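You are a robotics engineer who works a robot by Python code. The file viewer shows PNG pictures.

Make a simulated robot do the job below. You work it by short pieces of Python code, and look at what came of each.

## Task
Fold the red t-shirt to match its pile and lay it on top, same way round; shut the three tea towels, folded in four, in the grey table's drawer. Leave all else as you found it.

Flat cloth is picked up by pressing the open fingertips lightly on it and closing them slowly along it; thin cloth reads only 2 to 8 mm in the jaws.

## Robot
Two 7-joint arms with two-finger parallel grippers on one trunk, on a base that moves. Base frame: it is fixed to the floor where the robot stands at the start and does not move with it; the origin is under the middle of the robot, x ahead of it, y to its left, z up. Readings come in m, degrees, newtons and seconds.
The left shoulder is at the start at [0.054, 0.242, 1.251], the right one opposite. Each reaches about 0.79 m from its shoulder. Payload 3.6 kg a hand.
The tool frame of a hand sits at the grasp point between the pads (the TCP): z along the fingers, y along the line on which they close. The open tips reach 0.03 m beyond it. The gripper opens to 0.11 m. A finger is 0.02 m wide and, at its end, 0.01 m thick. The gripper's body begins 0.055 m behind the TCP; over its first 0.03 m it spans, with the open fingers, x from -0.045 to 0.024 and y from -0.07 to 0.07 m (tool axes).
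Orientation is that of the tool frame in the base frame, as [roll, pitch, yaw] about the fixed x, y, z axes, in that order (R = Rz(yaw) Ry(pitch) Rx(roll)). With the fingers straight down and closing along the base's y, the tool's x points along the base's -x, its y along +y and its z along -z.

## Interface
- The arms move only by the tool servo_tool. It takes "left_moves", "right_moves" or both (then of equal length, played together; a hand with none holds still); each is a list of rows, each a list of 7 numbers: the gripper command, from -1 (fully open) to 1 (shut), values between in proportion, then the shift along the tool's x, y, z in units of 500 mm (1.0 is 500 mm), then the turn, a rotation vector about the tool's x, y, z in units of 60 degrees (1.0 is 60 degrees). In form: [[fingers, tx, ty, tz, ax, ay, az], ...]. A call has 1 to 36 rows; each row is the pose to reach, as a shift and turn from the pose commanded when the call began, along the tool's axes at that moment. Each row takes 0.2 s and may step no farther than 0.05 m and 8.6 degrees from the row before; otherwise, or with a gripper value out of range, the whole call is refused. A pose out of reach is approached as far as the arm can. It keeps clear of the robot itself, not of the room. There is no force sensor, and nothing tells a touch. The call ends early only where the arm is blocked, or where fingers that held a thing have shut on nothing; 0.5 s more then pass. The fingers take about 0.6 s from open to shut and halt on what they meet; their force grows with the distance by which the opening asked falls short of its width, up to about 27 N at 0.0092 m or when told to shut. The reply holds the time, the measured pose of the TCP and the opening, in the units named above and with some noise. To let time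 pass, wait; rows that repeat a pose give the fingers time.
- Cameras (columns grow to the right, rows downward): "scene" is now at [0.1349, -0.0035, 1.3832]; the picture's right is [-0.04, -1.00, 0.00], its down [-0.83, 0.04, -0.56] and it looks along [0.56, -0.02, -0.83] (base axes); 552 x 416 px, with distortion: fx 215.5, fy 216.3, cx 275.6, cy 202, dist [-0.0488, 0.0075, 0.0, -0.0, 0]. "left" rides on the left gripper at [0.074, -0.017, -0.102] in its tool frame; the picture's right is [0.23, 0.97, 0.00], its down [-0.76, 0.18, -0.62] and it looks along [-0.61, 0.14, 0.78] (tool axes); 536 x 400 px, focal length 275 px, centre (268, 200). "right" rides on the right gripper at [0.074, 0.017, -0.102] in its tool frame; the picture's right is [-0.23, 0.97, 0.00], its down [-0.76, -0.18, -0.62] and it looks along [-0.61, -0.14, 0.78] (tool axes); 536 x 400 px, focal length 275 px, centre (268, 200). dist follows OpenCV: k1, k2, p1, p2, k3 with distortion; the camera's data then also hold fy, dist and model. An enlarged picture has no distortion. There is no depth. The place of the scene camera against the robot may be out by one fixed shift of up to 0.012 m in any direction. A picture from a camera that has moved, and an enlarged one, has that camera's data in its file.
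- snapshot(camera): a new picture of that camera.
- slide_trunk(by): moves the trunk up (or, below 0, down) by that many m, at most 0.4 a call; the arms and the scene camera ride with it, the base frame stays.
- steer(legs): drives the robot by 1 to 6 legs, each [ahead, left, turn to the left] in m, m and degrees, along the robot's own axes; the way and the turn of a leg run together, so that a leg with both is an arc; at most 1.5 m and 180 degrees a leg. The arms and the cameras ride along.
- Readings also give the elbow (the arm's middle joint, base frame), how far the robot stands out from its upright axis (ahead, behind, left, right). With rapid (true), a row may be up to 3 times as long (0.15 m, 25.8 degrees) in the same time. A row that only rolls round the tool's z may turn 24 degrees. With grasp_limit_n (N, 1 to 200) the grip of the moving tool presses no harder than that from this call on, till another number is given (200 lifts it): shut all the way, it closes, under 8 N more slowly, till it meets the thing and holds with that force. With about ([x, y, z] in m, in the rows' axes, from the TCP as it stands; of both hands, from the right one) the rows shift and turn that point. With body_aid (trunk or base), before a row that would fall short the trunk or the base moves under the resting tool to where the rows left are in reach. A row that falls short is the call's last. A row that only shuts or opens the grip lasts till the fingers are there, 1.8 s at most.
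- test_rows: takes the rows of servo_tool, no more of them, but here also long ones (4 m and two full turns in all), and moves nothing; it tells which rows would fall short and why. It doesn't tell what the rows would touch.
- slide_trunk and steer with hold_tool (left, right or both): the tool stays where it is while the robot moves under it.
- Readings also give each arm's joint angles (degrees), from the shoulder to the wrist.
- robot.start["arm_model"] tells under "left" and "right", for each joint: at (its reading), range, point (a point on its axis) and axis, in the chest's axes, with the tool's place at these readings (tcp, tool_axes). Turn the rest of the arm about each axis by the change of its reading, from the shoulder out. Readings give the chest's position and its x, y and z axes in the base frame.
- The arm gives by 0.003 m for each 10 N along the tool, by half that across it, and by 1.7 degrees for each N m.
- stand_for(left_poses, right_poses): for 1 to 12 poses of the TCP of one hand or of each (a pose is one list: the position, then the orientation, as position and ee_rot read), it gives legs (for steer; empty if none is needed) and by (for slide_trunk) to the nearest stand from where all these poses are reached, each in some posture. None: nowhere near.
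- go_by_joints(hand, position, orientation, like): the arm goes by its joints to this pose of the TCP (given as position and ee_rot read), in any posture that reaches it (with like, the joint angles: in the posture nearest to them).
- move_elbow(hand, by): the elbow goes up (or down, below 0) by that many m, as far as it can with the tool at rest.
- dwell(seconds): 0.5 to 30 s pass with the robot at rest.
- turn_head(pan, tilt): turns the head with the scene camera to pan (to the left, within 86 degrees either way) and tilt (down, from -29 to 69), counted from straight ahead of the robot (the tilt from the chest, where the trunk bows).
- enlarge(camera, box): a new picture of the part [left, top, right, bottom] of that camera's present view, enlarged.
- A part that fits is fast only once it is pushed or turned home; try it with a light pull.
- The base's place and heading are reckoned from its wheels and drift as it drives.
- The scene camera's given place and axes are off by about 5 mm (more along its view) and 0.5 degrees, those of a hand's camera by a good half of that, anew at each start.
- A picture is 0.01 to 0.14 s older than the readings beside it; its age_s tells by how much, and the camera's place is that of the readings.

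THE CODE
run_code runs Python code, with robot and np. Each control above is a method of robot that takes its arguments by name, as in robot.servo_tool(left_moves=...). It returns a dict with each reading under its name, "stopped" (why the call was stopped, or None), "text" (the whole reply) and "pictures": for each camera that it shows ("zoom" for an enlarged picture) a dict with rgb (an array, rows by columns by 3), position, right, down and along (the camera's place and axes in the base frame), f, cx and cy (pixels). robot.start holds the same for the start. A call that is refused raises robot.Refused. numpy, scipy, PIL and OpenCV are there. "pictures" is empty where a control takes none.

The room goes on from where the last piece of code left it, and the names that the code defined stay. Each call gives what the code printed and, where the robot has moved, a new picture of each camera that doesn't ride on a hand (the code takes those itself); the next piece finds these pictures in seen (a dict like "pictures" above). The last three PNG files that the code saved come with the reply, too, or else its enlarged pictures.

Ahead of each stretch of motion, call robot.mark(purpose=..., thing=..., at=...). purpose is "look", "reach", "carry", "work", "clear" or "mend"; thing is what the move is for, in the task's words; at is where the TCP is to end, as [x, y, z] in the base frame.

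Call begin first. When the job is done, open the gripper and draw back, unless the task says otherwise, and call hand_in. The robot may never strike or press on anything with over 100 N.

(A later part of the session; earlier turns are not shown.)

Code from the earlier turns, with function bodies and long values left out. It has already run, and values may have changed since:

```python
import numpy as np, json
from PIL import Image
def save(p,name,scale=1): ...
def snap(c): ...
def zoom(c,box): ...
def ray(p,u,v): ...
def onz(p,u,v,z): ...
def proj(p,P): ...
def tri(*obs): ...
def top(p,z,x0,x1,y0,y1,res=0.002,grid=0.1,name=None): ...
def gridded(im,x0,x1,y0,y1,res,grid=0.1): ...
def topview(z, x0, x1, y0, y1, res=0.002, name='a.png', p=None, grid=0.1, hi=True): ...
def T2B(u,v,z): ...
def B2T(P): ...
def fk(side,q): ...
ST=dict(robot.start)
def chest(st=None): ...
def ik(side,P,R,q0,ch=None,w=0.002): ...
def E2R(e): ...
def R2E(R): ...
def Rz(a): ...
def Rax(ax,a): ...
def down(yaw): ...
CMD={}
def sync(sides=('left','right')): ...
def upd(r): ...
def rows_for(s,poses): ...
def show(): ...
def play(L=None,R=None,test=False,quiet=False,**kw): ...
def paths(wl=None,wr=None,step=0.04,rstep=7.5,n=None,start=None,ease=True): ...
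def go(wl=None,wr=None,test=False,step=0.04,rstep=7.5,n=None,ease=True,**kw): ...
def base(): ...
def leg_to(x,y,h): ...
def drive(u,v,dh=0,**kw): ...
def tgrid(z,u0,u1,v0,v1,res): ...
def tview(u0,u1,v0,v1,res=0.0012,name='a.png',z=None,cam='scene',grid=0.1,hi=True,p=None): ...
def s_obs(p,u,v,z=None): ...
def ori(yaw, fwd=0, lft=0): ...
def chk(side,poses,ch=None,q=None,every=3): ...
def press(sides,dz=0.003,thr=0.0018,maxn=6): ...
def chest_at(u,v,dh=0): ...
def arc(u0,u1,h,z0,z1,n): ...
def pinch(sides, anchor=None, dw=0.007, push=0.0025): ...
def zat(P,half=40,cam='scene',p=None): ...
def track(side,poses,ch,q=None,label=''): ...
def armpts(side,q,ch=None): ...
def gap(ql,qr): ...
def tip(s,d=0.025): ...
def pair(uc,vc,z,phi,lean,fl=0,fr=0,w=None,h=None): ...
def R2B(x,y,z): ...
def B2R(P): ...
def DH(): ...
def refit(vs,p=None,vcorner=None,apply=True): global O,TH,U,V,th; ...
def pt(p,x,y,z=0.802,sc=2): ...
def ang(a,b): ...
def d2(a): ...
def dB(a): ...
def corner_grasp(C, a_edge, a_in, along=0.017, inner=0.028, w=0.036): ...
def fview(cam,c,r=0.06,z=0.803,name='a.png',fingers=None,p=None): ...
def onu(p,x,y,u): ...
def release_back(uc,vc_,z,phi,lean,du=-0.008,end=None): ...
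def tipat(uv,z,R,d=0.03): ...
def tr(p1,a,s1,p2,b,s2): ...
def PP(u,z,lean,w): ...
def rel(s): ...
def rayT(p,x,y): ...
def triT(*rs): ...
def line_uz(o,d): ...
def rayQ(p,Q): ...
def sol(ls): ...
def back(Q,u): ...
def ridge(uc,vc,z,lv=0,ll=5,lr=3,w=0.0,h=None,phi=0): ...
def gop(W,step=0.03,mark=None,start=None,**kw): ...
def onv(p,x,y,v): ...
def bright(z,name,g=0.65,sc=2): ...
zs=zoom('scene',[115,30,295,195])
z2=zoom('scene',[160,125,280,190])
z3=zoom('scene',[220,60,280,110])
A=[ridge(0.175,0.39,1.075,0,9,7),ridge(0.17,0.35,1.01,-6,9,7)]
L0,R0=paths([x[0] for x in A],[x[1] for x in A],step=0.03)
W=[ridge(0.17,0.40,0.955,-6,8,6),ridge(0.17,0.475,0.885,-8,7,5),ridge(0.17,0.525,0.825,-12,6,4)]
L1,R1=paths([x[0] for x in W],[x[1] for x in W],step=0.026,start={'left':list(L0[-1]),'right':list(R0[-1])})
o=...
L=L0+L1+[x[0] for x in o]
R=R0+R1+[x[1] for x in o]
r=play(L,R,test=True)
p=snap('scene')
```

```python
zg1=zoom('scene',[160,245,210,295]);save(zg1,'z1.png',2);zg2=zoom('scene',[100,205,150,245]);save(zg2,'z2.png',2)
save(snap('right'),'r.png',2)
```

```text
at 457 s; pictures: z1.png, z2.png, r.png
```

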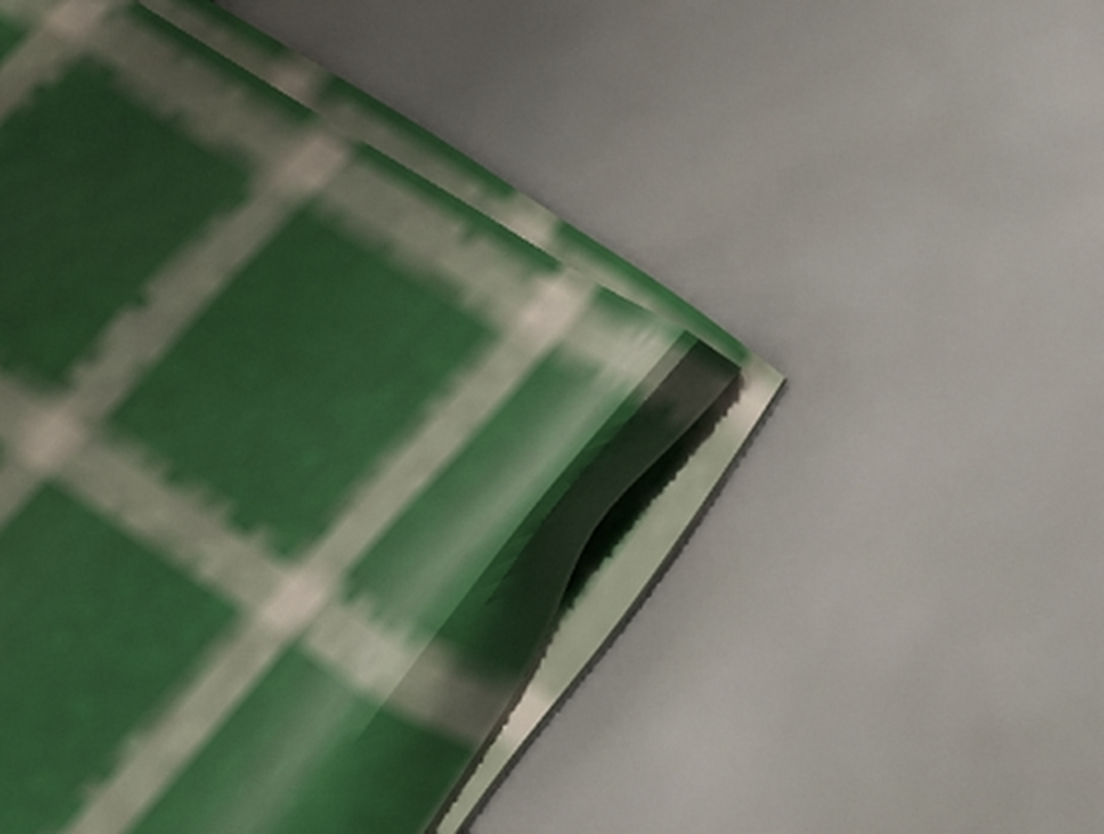

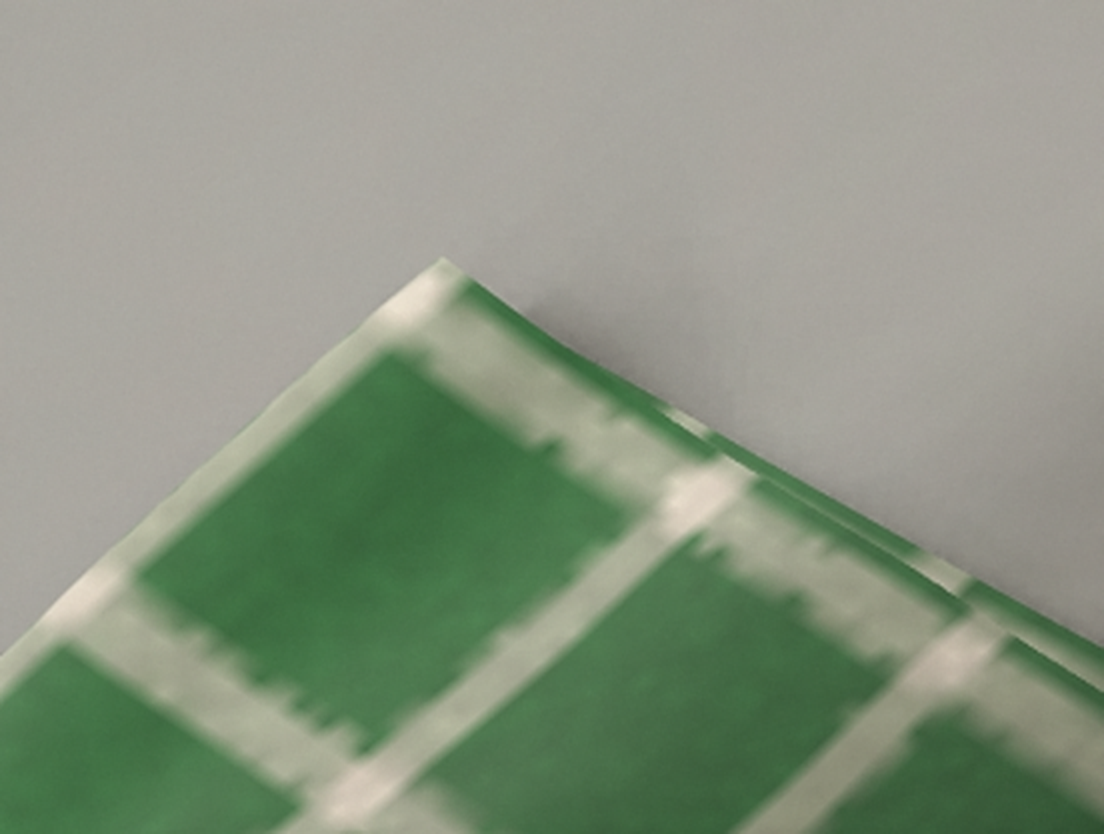

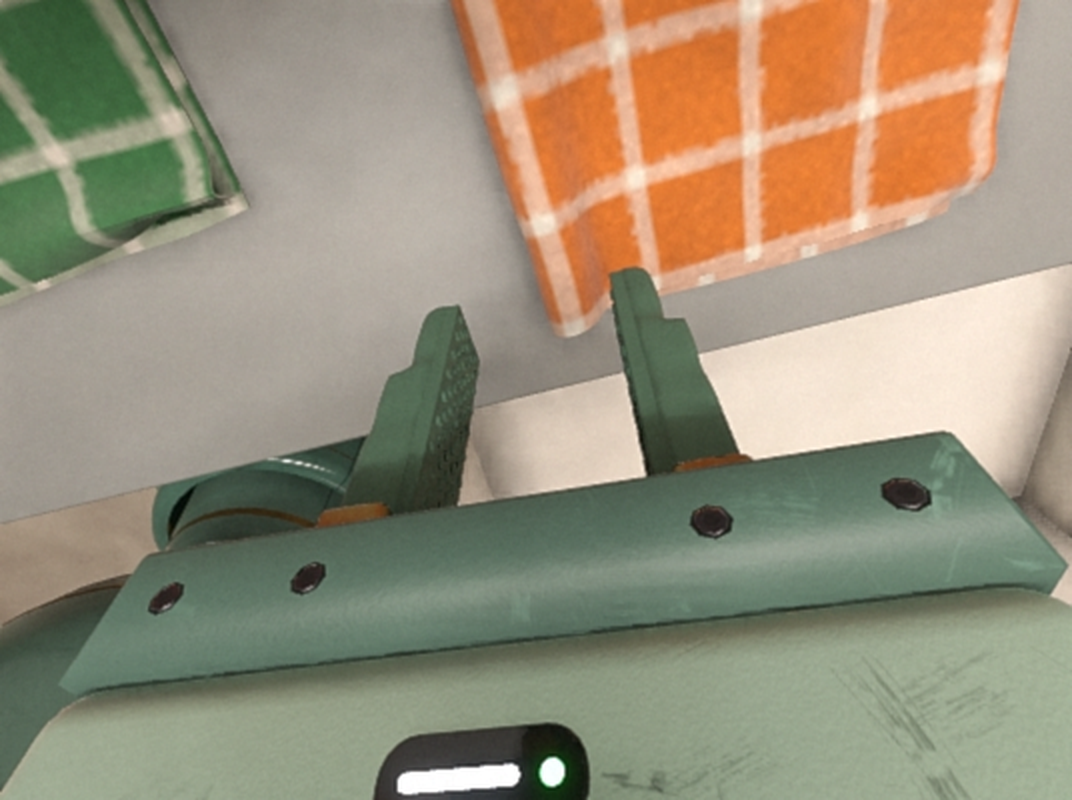

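```python
def edge_frame(C,phi): # C: open corner (u,v); phi: direction of the side edge; returns point(s along, t inwards)
    return lambda s,t: np.array(C)+s*d2(phi)+t*d2(phi+90)
E0=edge_frame((0.108,0.652),2);E1=edge_frame((-0.052,0.675),-15)
for (u_,v_,h_) in [(-0.30,0.92,-38),(-0.28,0.92,-35),(-0.28,0.90,-30)]:
    ch=chest_at(u_,v_,h_);print(u_,v_,h_)
    Rl0=Rz(2)@ori(0,7);Rl1=Rz(-15)@ori(0,7);Rr0=Rz(2)@ori(0,3);Rr1=Rz(-15)@ori(0,3);Rc=Rz(-15)@ori(0,0,38)
    ql=track('left',[(tipat(E0(0.255,0.022),0.80,Rl0),Rl0),(tipat(E1(0.255,0.022),0.80,Rl1),Rl1)],ch)
    qr=track('right',[(tipat(E0(0.065,0.025),0.80,Rr0),Rr0),(tipat(E1(0.065,0.025),0.80,Rr1),Rr1),(tipat(E1(0.02,0.02),0.79,Rc),Rc)],ch);print(gap(ql,qr))
    W=ridge(0.09,0.76,1.19,0,10,5,h=0.119,phi=-20)
    ql=track('left',[W[0][:2]],ch,ql);qr=track('right',[W[1][:2]],ch,qr);print(gap(ql,qr))
```

```text
-0.3 0.92 -38
 left [0.358 0.683 0.83 ] [ 89.  21. -87.  53. 103. -96. -78.] 0.0 0.0
 left [0.196 0.631 0.83 ] [ 89.  18. -92.  80. 103. -99. -62.] 0.0 0.0
 right [0.171 0.679 0.83 ] [  94.   -9. -100.   62. -121.   90.    5.] 0.0 0.0
 right [0.016 0.683 0.83 ] [  91.   13. -100.  109. -137.   98.   46.] 0.0 0.0
 right [-0.032  0.671  0.814] [  68.   38.  -83.  116. -113.   69.   26.] 0.0 0.0
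(np.float64(0.233), np.int64(47), np.int64(47))
 left [0.198 0.721 1.215] [ 141.   28.  -96.   84.  161. -130.  -58.] 0.0 0.0
 right [-0.024  0.801  1.215] [142.  -2. -72.  93. -97. 124.  43.] 0.0 0.0
(np.float64(0.206), np.int64(20), np.int64(33))
-0.28 0.92 -35
 left [0.358 0.683 0.83 ] [ 89.  17. -87.  54. 103. -96. -76.] 0.0 0.0
 left [0.196 0.631 0.83 ] [ 89.  13. -92.  79. 103. -99. -61.] 0.0 0.0
 right [0.171 0.679 0.83 ] [  94.   -0. -101.   75. -123.   90.   13.] 0.0 0.0
 right [0.016 0.683 0.83 ] [  91.   18. -101.  117. -138.   98.   51.] 0.0 0.0
 right [-0.032  0.671  0.814] [  69.   46.  -86.  122. -113.   65.   30.] 0.0 0.0
(np.float64(0.233), np.int64(47), np.int64(47))
 left [0.198 0.721 1.215] [ 140.   23.  -94.   83.  161. -129.  -57.] 0.0 0.0
 right [-0.024  0.801  1.215] [143.   3. -72. 100. -93. 123.  49.] 0.0 0.0
(np.float64(0.208), np.int64(20), np.int64(33))
-0.28 0.9 -30
 left [0.358 0.683 0.83 ] [ 89.  11. -87.  49. 103. -96. -80.] 0.0 0.0
 left [0.196 0.631 0.83 ] [ 90.   8. -93.  77. 103. -99. -64.] 0.0 0.0
 right [0.171 0.679 0.83 ] [  94.    5. -101.   82. -125.   90.   19.] 0.0 0.0
 right [0.016 0.683 0.83 ] [  90.   21. -101.  122. -140.  100.   57.] 0.0 0.0
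 right [-0.032  0.671  0.814] [  69.   50.  -89.  128. -117.   60.   40.] 0.0 0.0
(np.float64(0.233), np.int64(47), np.int64(47))
 left [0.198 0.721 1.215] [ 139.   19.  -92.   81.  160. -128.  -60.] 0.0 0.0
 right [-0.024  0.801  1.215] [144.   4. -72. 101. -91. 122.  55.] 0.0 0.0
(np.float64(0.205), np.int64(20), np.int64(33))
at 457 s; pictures: none, as the robot has not moved
```

```python
robot.mark(purpose='reach',thing='green tea towel',at=[float(x) for x in T2B(0.358,0.68,0.83)])
drive(-0.29,0.92,-37)
p=snap('scene');refit([0.03,0.08,0.15,0.2,0.25,0.3,0.35,0.4,0.45,0.5,0.55,0.6,0.65,0.7,0.75,0.8,0.9,1.0],p)
Rl=Rz(2)@ori(0,7);Rr=Rz(2)@ori(0,3)
L,R=paths([(tipat(E0(0.25,0.022),0.845,Rl),Rl,0.034)],[(tipat(E0(0.05,0.022),0.845,Rr),Rr,0.02)],step=0.03)
r=play(L,R,test=True)
if 'every row' in r['text']: play(L,R)
fview('left',(0.35,0.67),0.06,z=0.804,name='l.png');fview('right',(0.14,0.67),0.07,z=0.803,name='r.png');save(snap('scene'),'s.png',2)
```

```text
leg [-7.9000e-02 -2.1000e-02  2.1991e+01] stopped None base T [-0.288  0.919  0.   ] dh -37.5
edge fit: u0 0.0014, turn 0.16 deg, n 18/18, res 0.0005
every row is in reach
left B [1.0122 0.1642 0.8743] T [0.3534 0.6811 0.8743] rot [-179.9, -6.9, -10.6] w 0.0336 err [-0.3 -1.5 -0.5] q [92.1, 22.8, -84.1, 59.8, 107.2, -103.9, -70.5]
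right B [0.818  0.2011 0.8743] T [0.1559 0.6745 0.8743] rot [180.0, -3.2, -10.7] w 0.0217 err [-0.  -1.2 -0.7] q [99.5, -1.9, -99.1, 75.6, -119.9, 93.5, 10.3]
at 461 s; pictures: scene, l.png, r.png, s.png
```

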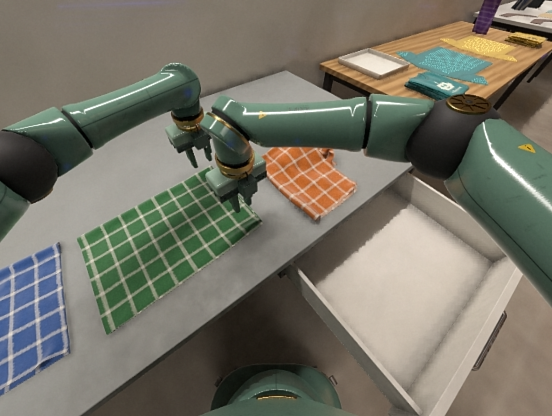

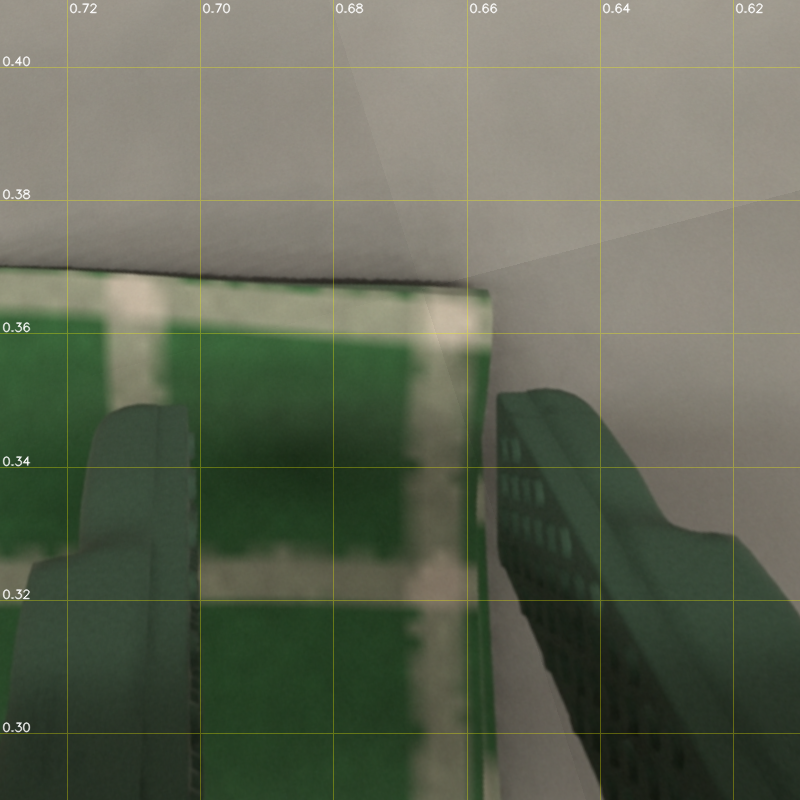

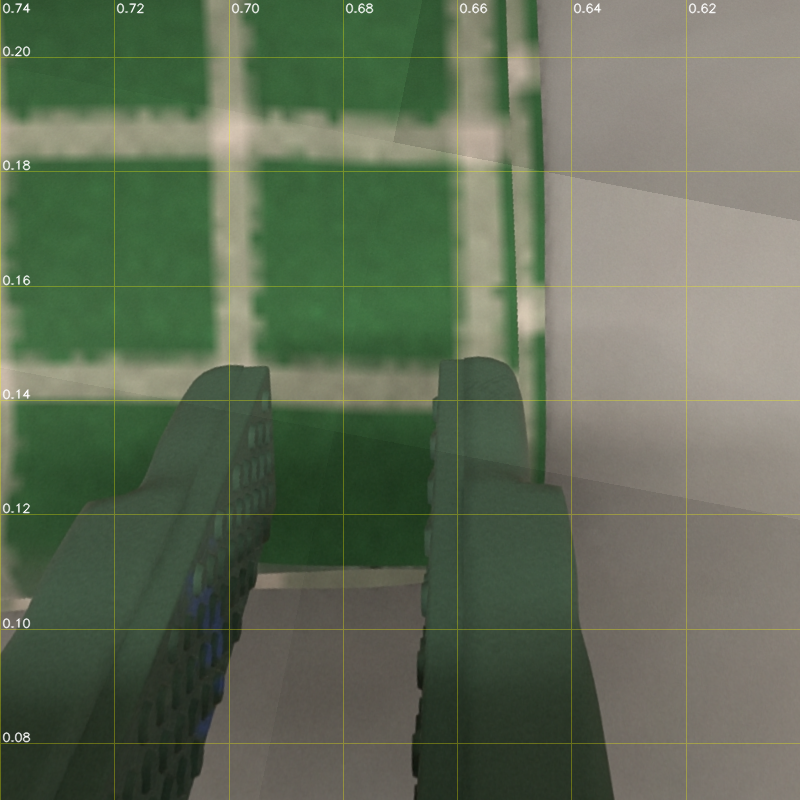

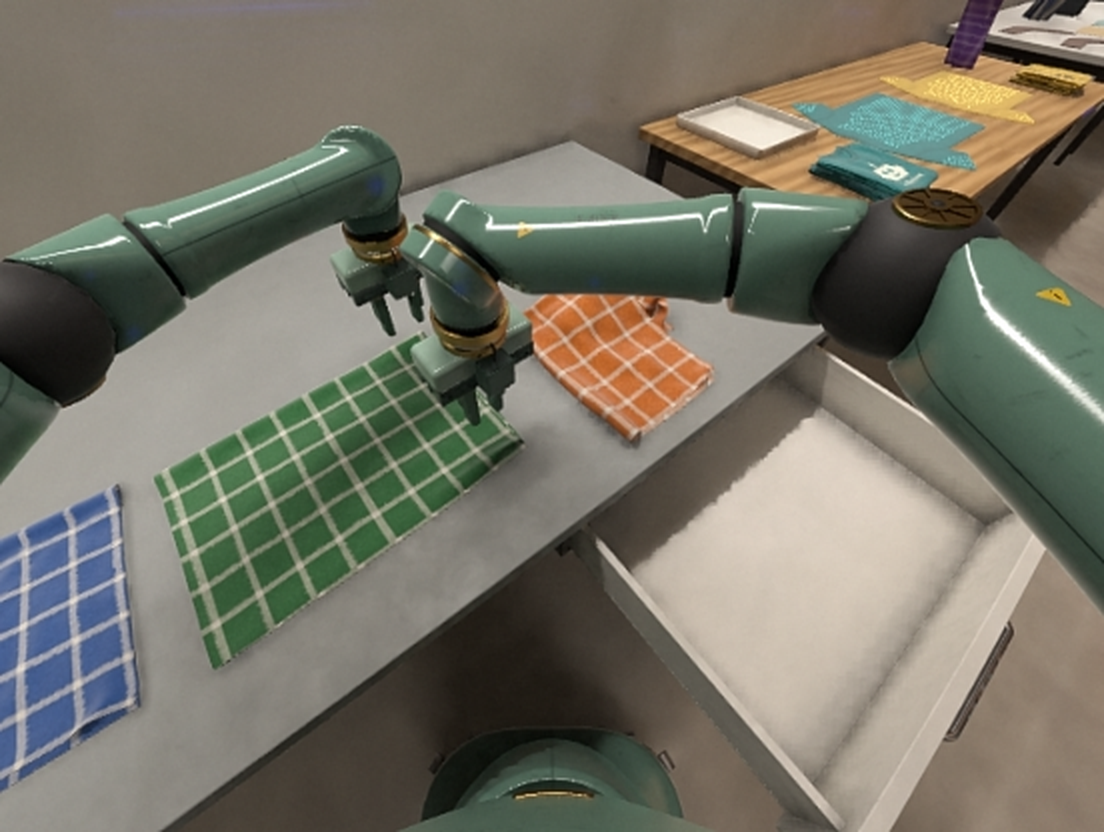

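```python
E0=edge_frame((0.109,0.645),2.9)
Rl=Rz(2.9)@ori(0,6);Rr=Rz(2.9)@ori(0,4)
sL,tL,sR,tR=0.2465,0.022,0.055,0.0205
PL=tipat(E0(sL,tL),0.7995,Rl);PR=tipat(E0(sR,tR),0.7998,Rr)
L,R=paths([(PL+[0,0,0.012],Rl,0.034),(PL,Rl,0.034)],[(PR+[0,0,0.012],Rr,0.03),(PR,Rr,0.03)],step=0.02)
r=play(L,R,test=True)
if 'every row' in r['text']:
    play(L,R)
    if ST['left_position'][2]-PL[2]>0.001: pinch(['left'],anchor={'left':dB(92.9)},push=0.003,dw=0.006)
save(snap('left'),'l.png',2);save(snap('right'),'r.png',2)
```

```text
every row is in reach
left B [1.009  0.1622 0.8315] T [0.3507 0.6784 0.8315] rot [179.9, -6.3, -10.1] w 0.0336 err [-0.4 -0.8  2.2] q [87.7, 20.7, -83.8, 55.8, 102.6, -98.6, -73.8]
right B [0.8212 0.1934 0.8318] T [0.1607 0.6677 0.8318] rot [179.9, -4.0, -9.9] w 0.0289 err [-0.2 -0.4  2.1] q [94.7, -2.4, -101.1, 72.0, -121.8, 88.6, 9.5]
left B [1.0107 0.1761 0.8315] T [0.3494 0.6923 0.8315] rot [179.5, -6.0, -9.9] w 0.0023 err [-1.2 -1.7  2.2] q [87.3, 24.3, -83.7, 60.9, 102.8, -98.7, -72.1]
right B [0.8212 0.1933 0.8318] T [0.1607 0.6676 0.8318] rot [179.9, -4.0, -9.9] w 0.0289 err [-0.2 -0.5  2.1] q [94.8, -2.5, -101.1, 72.0, -121.8, 88.6, 9.5]
at 464 s; pictures: scene, l.png, r.png
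```

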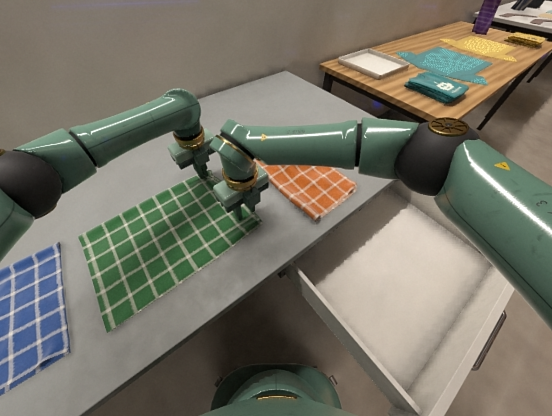

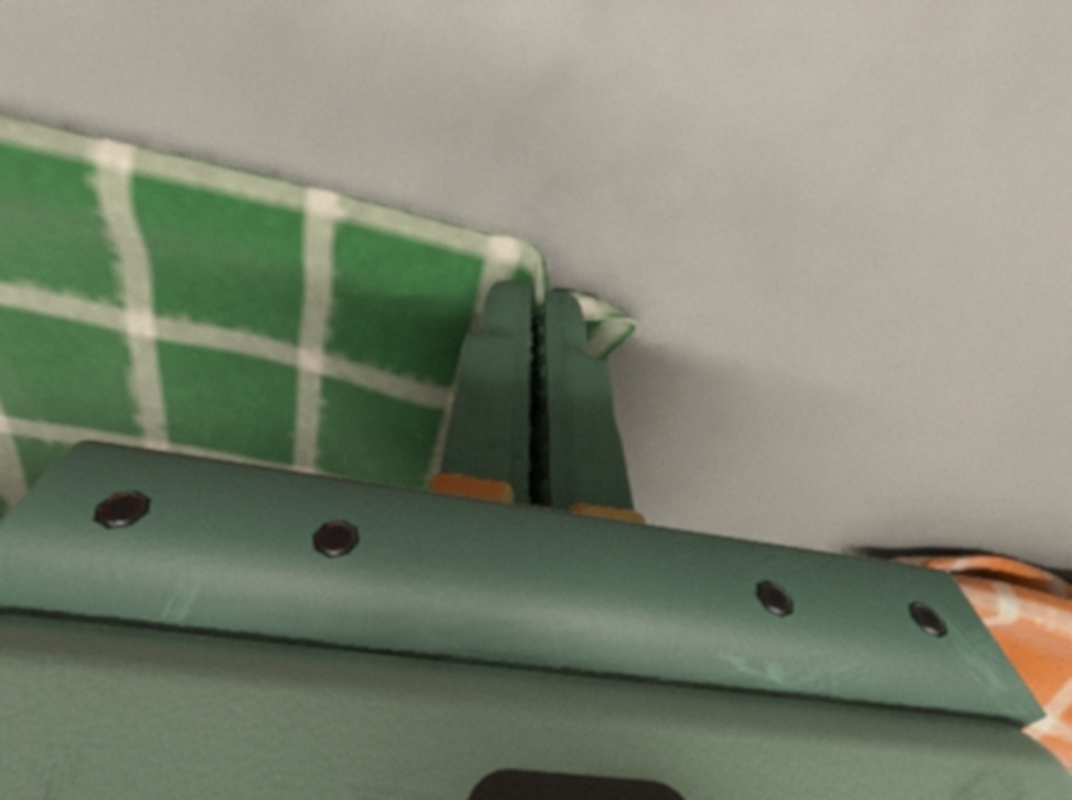

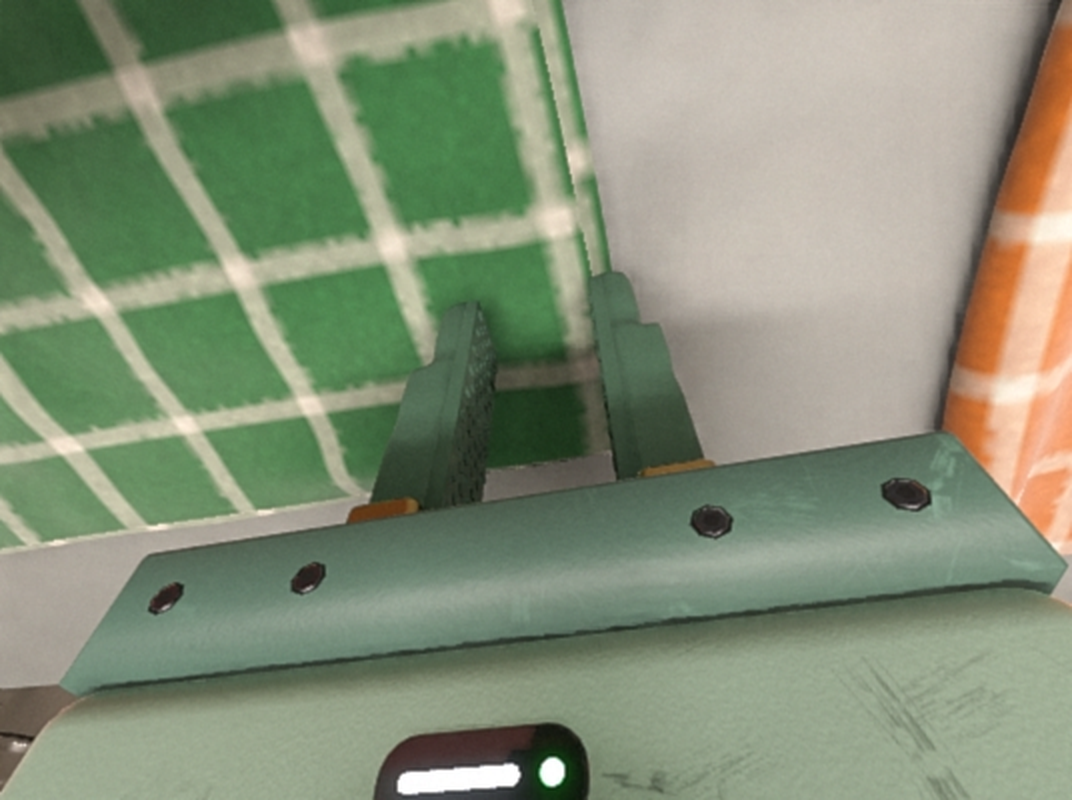

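```python
def slide(C0,ph0,C1,ph1,sL,tL,sR,tR,n=11,ll=6,lr=4,wr=0.03):
    L=[];R=[];ts=np.cumsum(np.r_[0.35,0.75,np.ones(n-4),0.75,0.35]);ts/=ts[-1]
    for t in ts:
        ph=ph0+(ph1-ph0)*t;E=edge_frame(np.array(C0)+(np.array(C1)-np.array(C0))*t,ph)
        Rl=Rz(ph)@ori(0,ll);Rr=Rz(ph)@ori(0,lr)
        L.append((tipat(E(sL,tL),0.805,Rl),Rl,0.0));R.append((tipat(E(sR,tR),0.7998,Rr),Rr,wr))
    return L,R
C1=(-0.052,0.668);ph1=-14
L,R=slide((0.109,0.645),2.9,C1,ph1,sL,tL+0.015,sR,tR)
r=play(L,R,test=True)
if 'every row' in r['text']:
    robot.mark(purpose='work',thing='green tea towel',at=[float(x) for x in R[-1][0]])
    play(L,R)
p=snap('scene');save(p,'s.png',2);save(snap('right'),'r.png',2);tview(-0.15,0.4,0.5,1.15,0.0008,name='a.png',p=p,grid=0.05)
```

```text
every row is in reach
left B [0.8477 0.1634 0.834 ] T [0.1931 0.6443 0.834 ] rot [-180.0, -5.9, -26.6] w 0.0023 err [-0.2 -0.8 -0.8] q [88.0, 19.1, -89.6, 84.6, 103.4, -102.2, -57.8]
right B [0.6711 0.2339 0.8313] T [0.0053 0.6744 0.8313] rot [-179.9, -4.3, -26.4] w 0.0289 err [ 0.9 -0.9  1.6] q [93.9, 16.9, -103.1, 116.0, -136.0, 93.9, 49.8]
at 467 s; pictures: scene, s.png, r.png, a.png
```

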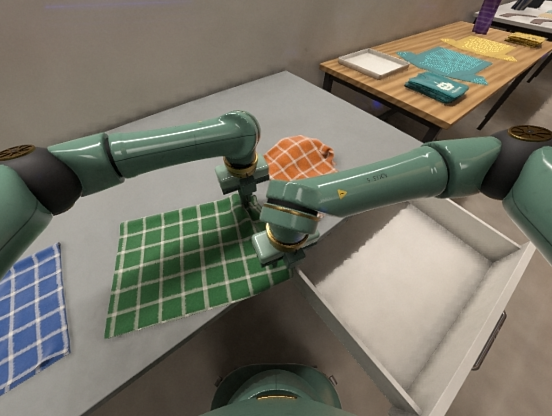

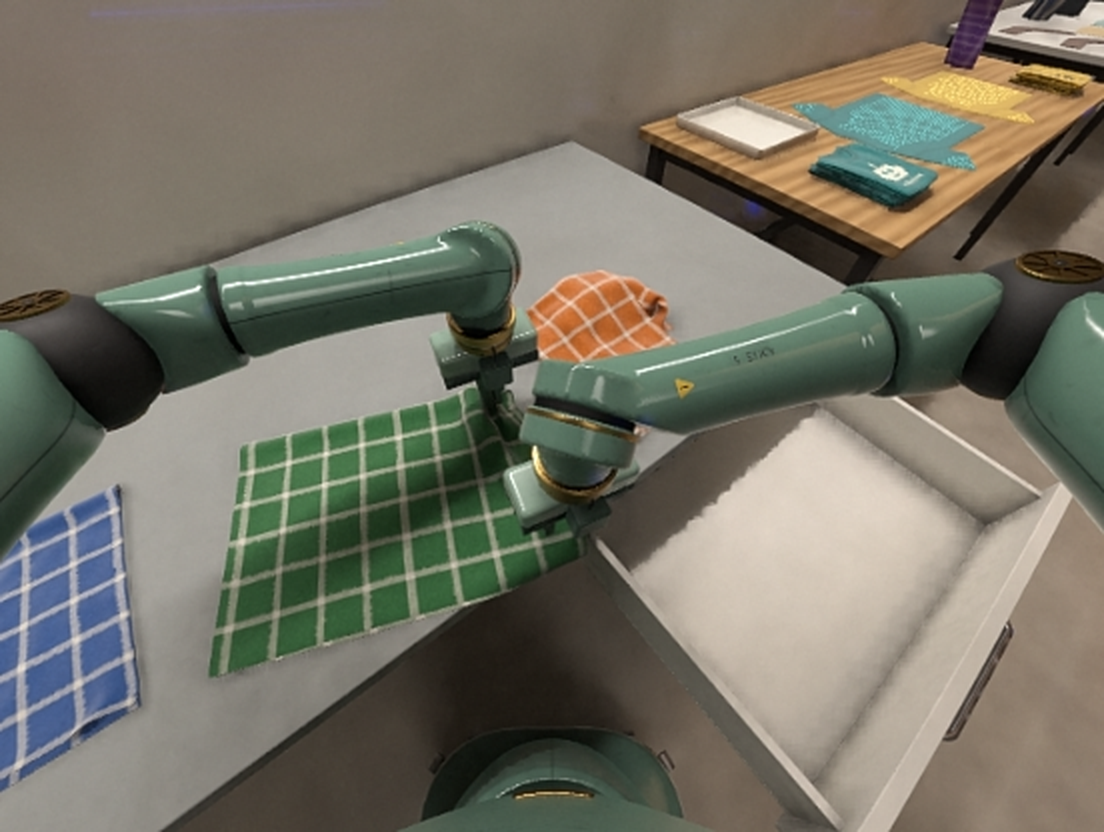

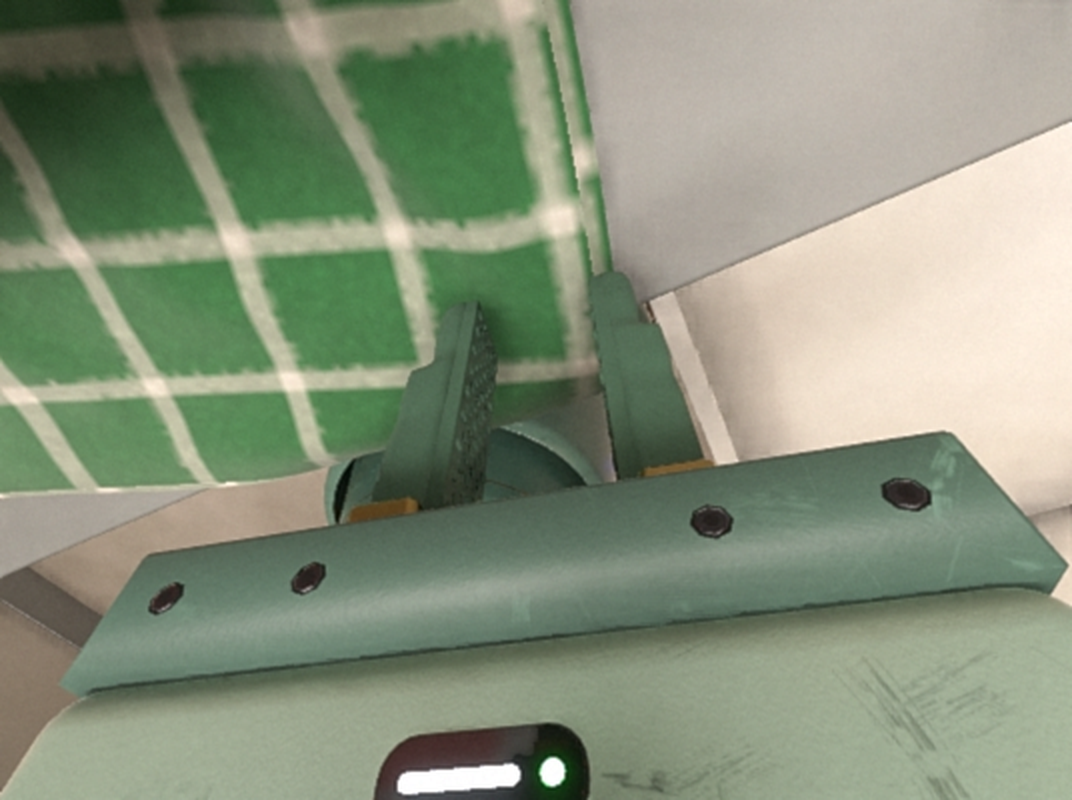

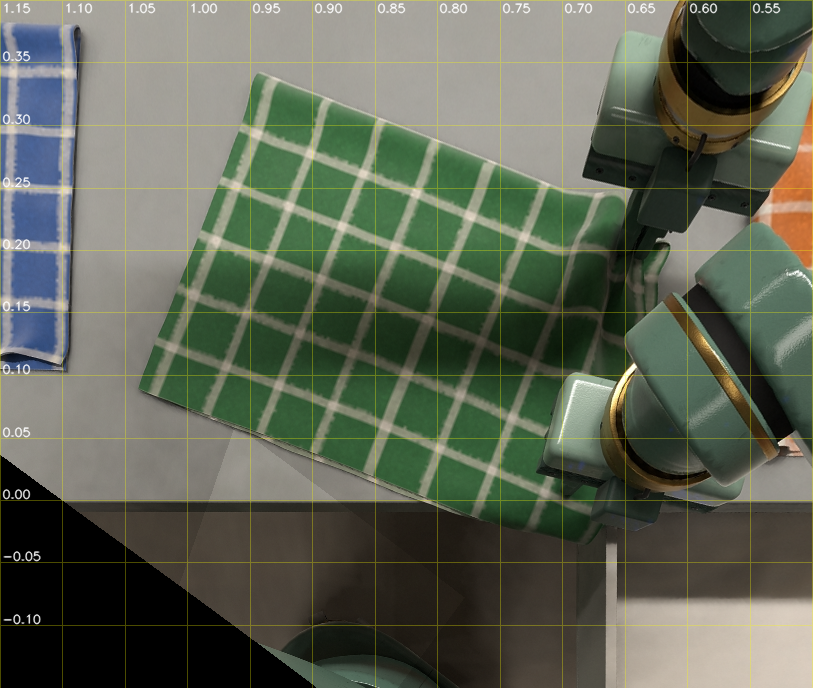

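```python
E1=edge_frame(C1,ph1)
Rc=Rz(ph1)@ori(0,0,38)
P0=CMD['right'][0]
wr=[(P0+[0,0,0.03],CMD['right'][1],0.035),(tipat(E1(0.02,-0.035),0.84,Rc),Rc,0.05)]
_,R=paths(None,wr,step=0.025)
r=play(None,R,test=True)
if 'every row' in r['text']:
    robot.mark(purpose='reach',thing='green tea towel',at=[float(x) for x in tipat(E1(0.02,0.02),0.79,Rc)])
    play(None,R)
p=snap('scene');save(p,'s.png',2);pr=snap('right');save(pr,'r.png',2);zs=zat(T2B(-0.02,0.68,0.79),35);save(zs,'z.png',2)
```

```text
every row is in reach
left B [0.8478 0.1631 0.8345] T [0.1933 0.644  0.8345] rot [-180.0, -5.9, -26.5] w 0.0023 err [-0.1 -1.1 -0.3] q [88.1, 19.1, -89.6, 84.6, 103.5, -102.3, -57.8]
right B [0.6072 0.1824 0.8641] T [-0.0457  0.6101  0.8641] rot [-142.1, 0.0, -26.7] w 0.0488 err [-0.4 -1.1  0.5] q [77.2, 50.1, -83.1, 119.0, -100.0, 72.8, 16.2]
at 470 s; pictures: scene, s.png, r.png, z.png
```

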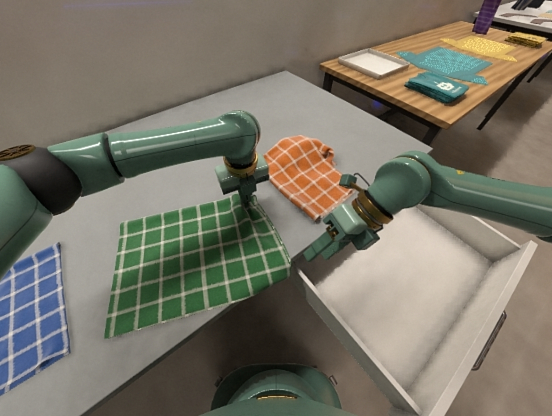

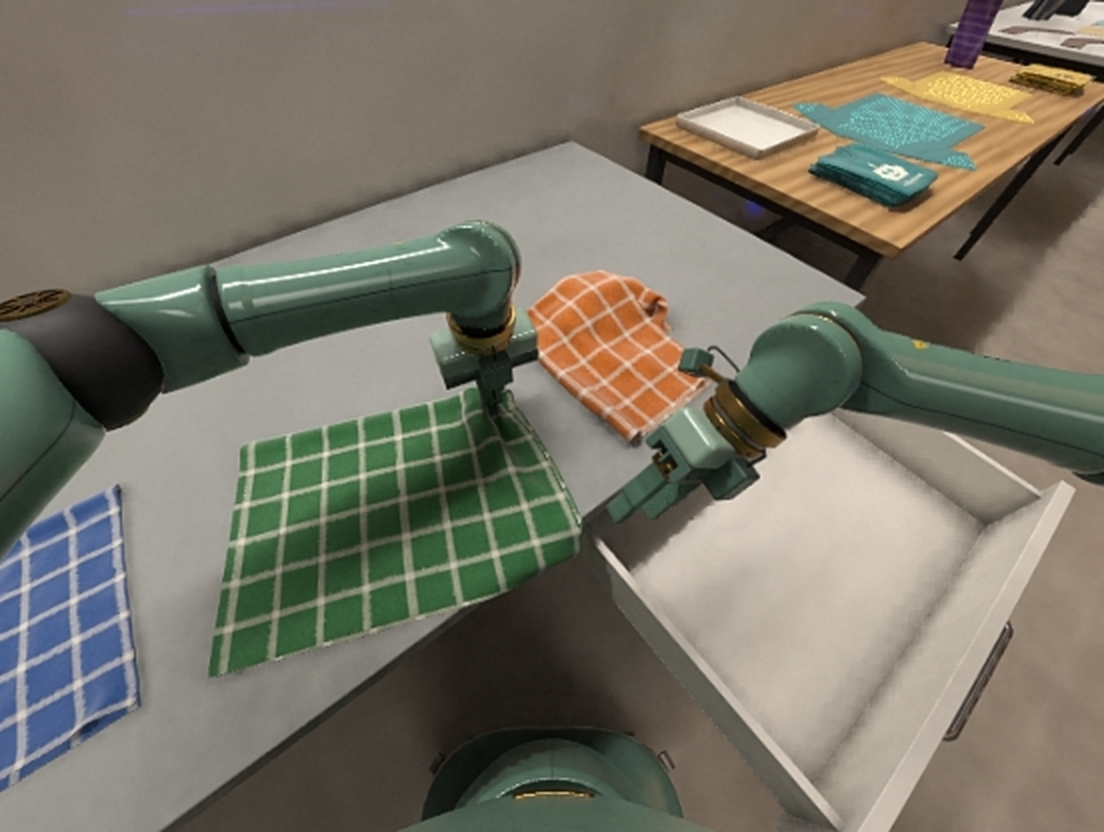

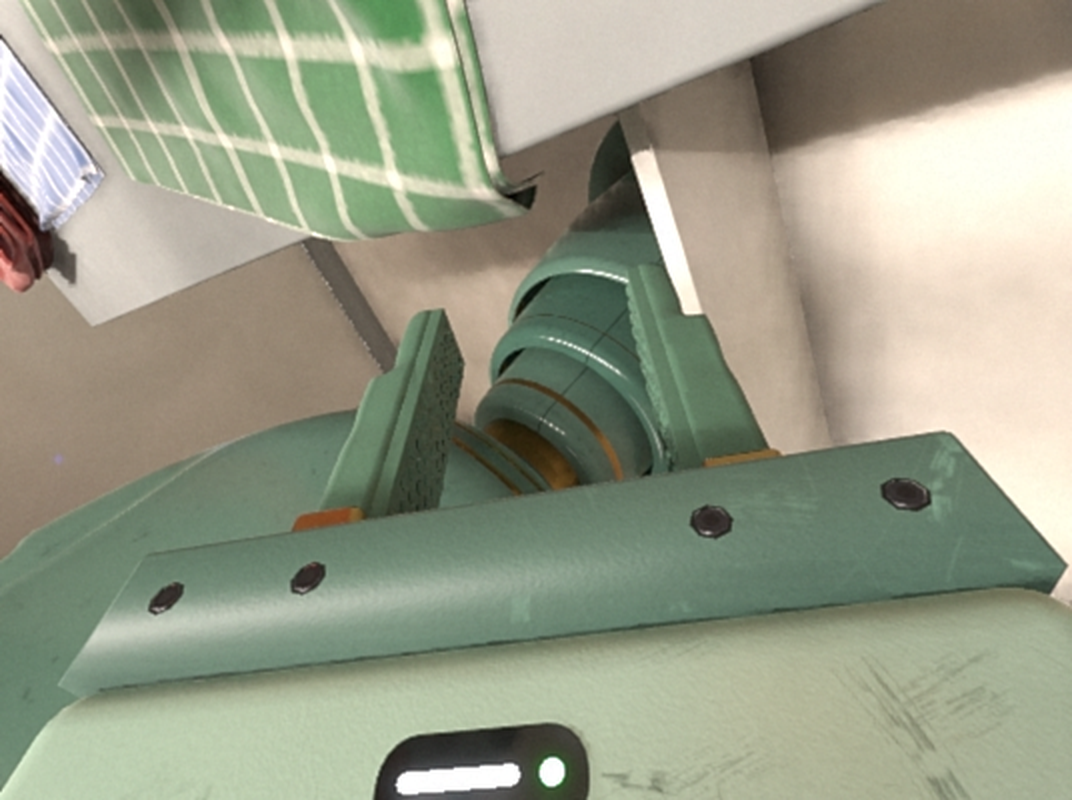

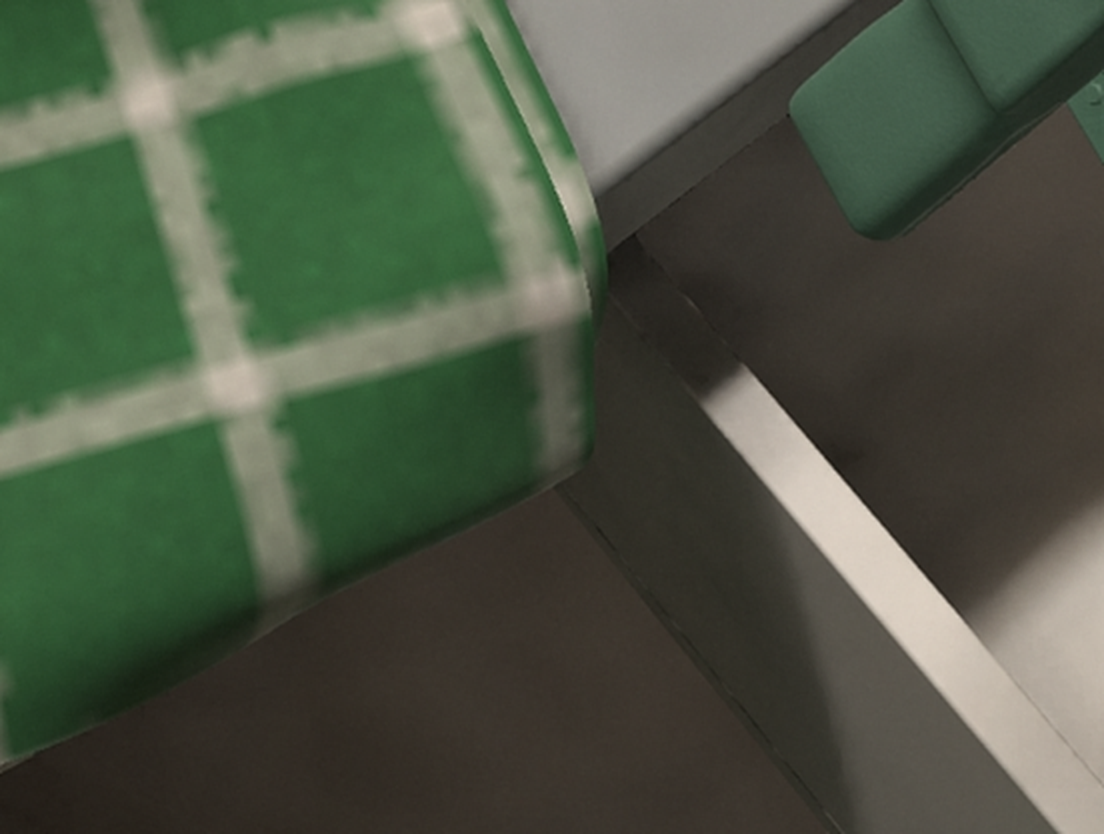

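```python
zr=zoom('right',[215,55,295,125]);bright(zr,'r.png',0.7)
print(B2T(pr['position']).round(3),B2T(p['position']).round(3))
print('table edge',B2T(onz(pr,510/2,155/2,0.8)).round(4),B2T(onz(pr,800/2,35/2,0.8)).round(4))
```

```text
[0.006 0.517 0.935] [-0.137  0.806  1.264]
table edge [-0.0061  0.6532  0.8   ] [-0.0061  0.5641  0.8   ]
at 470 s; pictures: r.png
```

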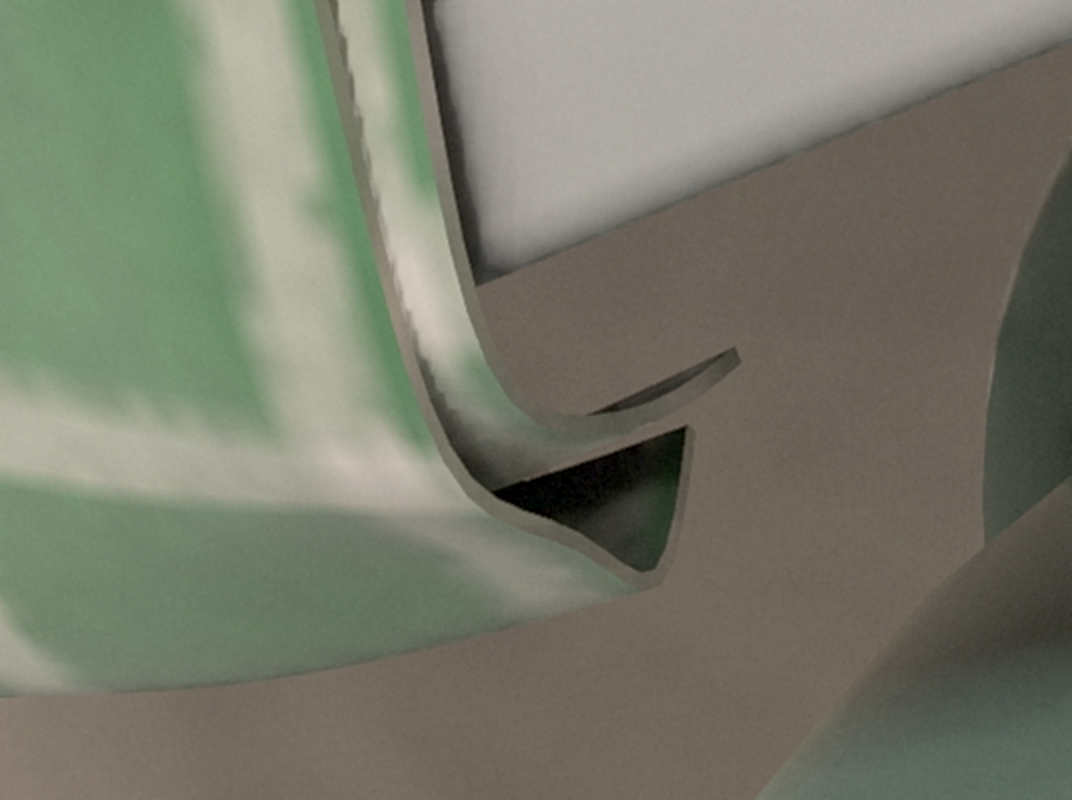

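```python
for nm,pts in dict(bottom=[(470,290,0.654),(500,385,0.656),(560,428,0.658),(650,410,0.661),(738,355,0.665)],top=[(400,330,0.659),(450,460,0.662),(560,530,0.665),(655,582,0.668),(690,430,0.671)]).items():
    P=np.array([onv(zr,x/2,y/2,v) for x,y,v in pts]);print(nm,P.tolist(),np.linalg.norm(np.diff(P,axis=0),axis=1).sum().round(3))
print(triT(rayT(zr,350/2,475/2),rayT(zs,548/2,298/2)),triT(rayT(zr,650/2,588/2),rayT(zs,590/2,462/2)))
```

```text
bottom [[-0.006, 0.654, 0.805], [-0.011, 0.656, 0.804], [-0.015, 0.658, 0.799], [-0.018, 0.661, 0.788], [-0.018, 0.665, 0.775]] 0.038
top [[-0.006, 0.659, 0.806], [-0.014, 0.662, 0.804], [-0.021, 0.665, 0.796], [-0.028, 0.668, 0.787], [-0.022, 0.671, 0.776]] 0.044
(array([-0.0118,  0.6729,  0.8028]), [0.0014, 0.0014]) (array([-0.0282,  0.6769,  0.7798]), [0.0018, 0.0018])
at 470 s; pictures: none, as the robot has not moved
```

```python
robot.mark(purpose='work',thing='green tea towel',at=[float(x) for x in CMD['left'][0]+0.015*dB(-14)])
go([(CMD['left'][0]+0.015*dB(-14),CMD['left'][1],0.0)],None,step=0.008)
zr=zoom('right',[215,55,295,125]);bright(zr,'r.png',0.7);p=snap('scene');save(zoom('scene',[200,170,340,300]),'s.png',2)
```

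```text
left B [0.8609 0.1563 0.8347] T [0.2075 0.6402 0.8347] rot [-180.0, -5.9, -26.5] w 0.0023 err [-0.4 -1.1 -0.1] q [88.0, 18.7, -88.8, 81.2, 103.4, -102.0, -60.9]
right B [0.6073 0.1824 0.8641] T [-0.0456  0.6102  0.8641] rot [-142.2, 0.0, -26.7] w 0.0488 err [-0.3 -1.1  0.5] q [77.3, 50.0, -83.1, 119.0, -100.1, 72.8, 16.3]
at 470 s; pictures: scene, r.png, s.png
```

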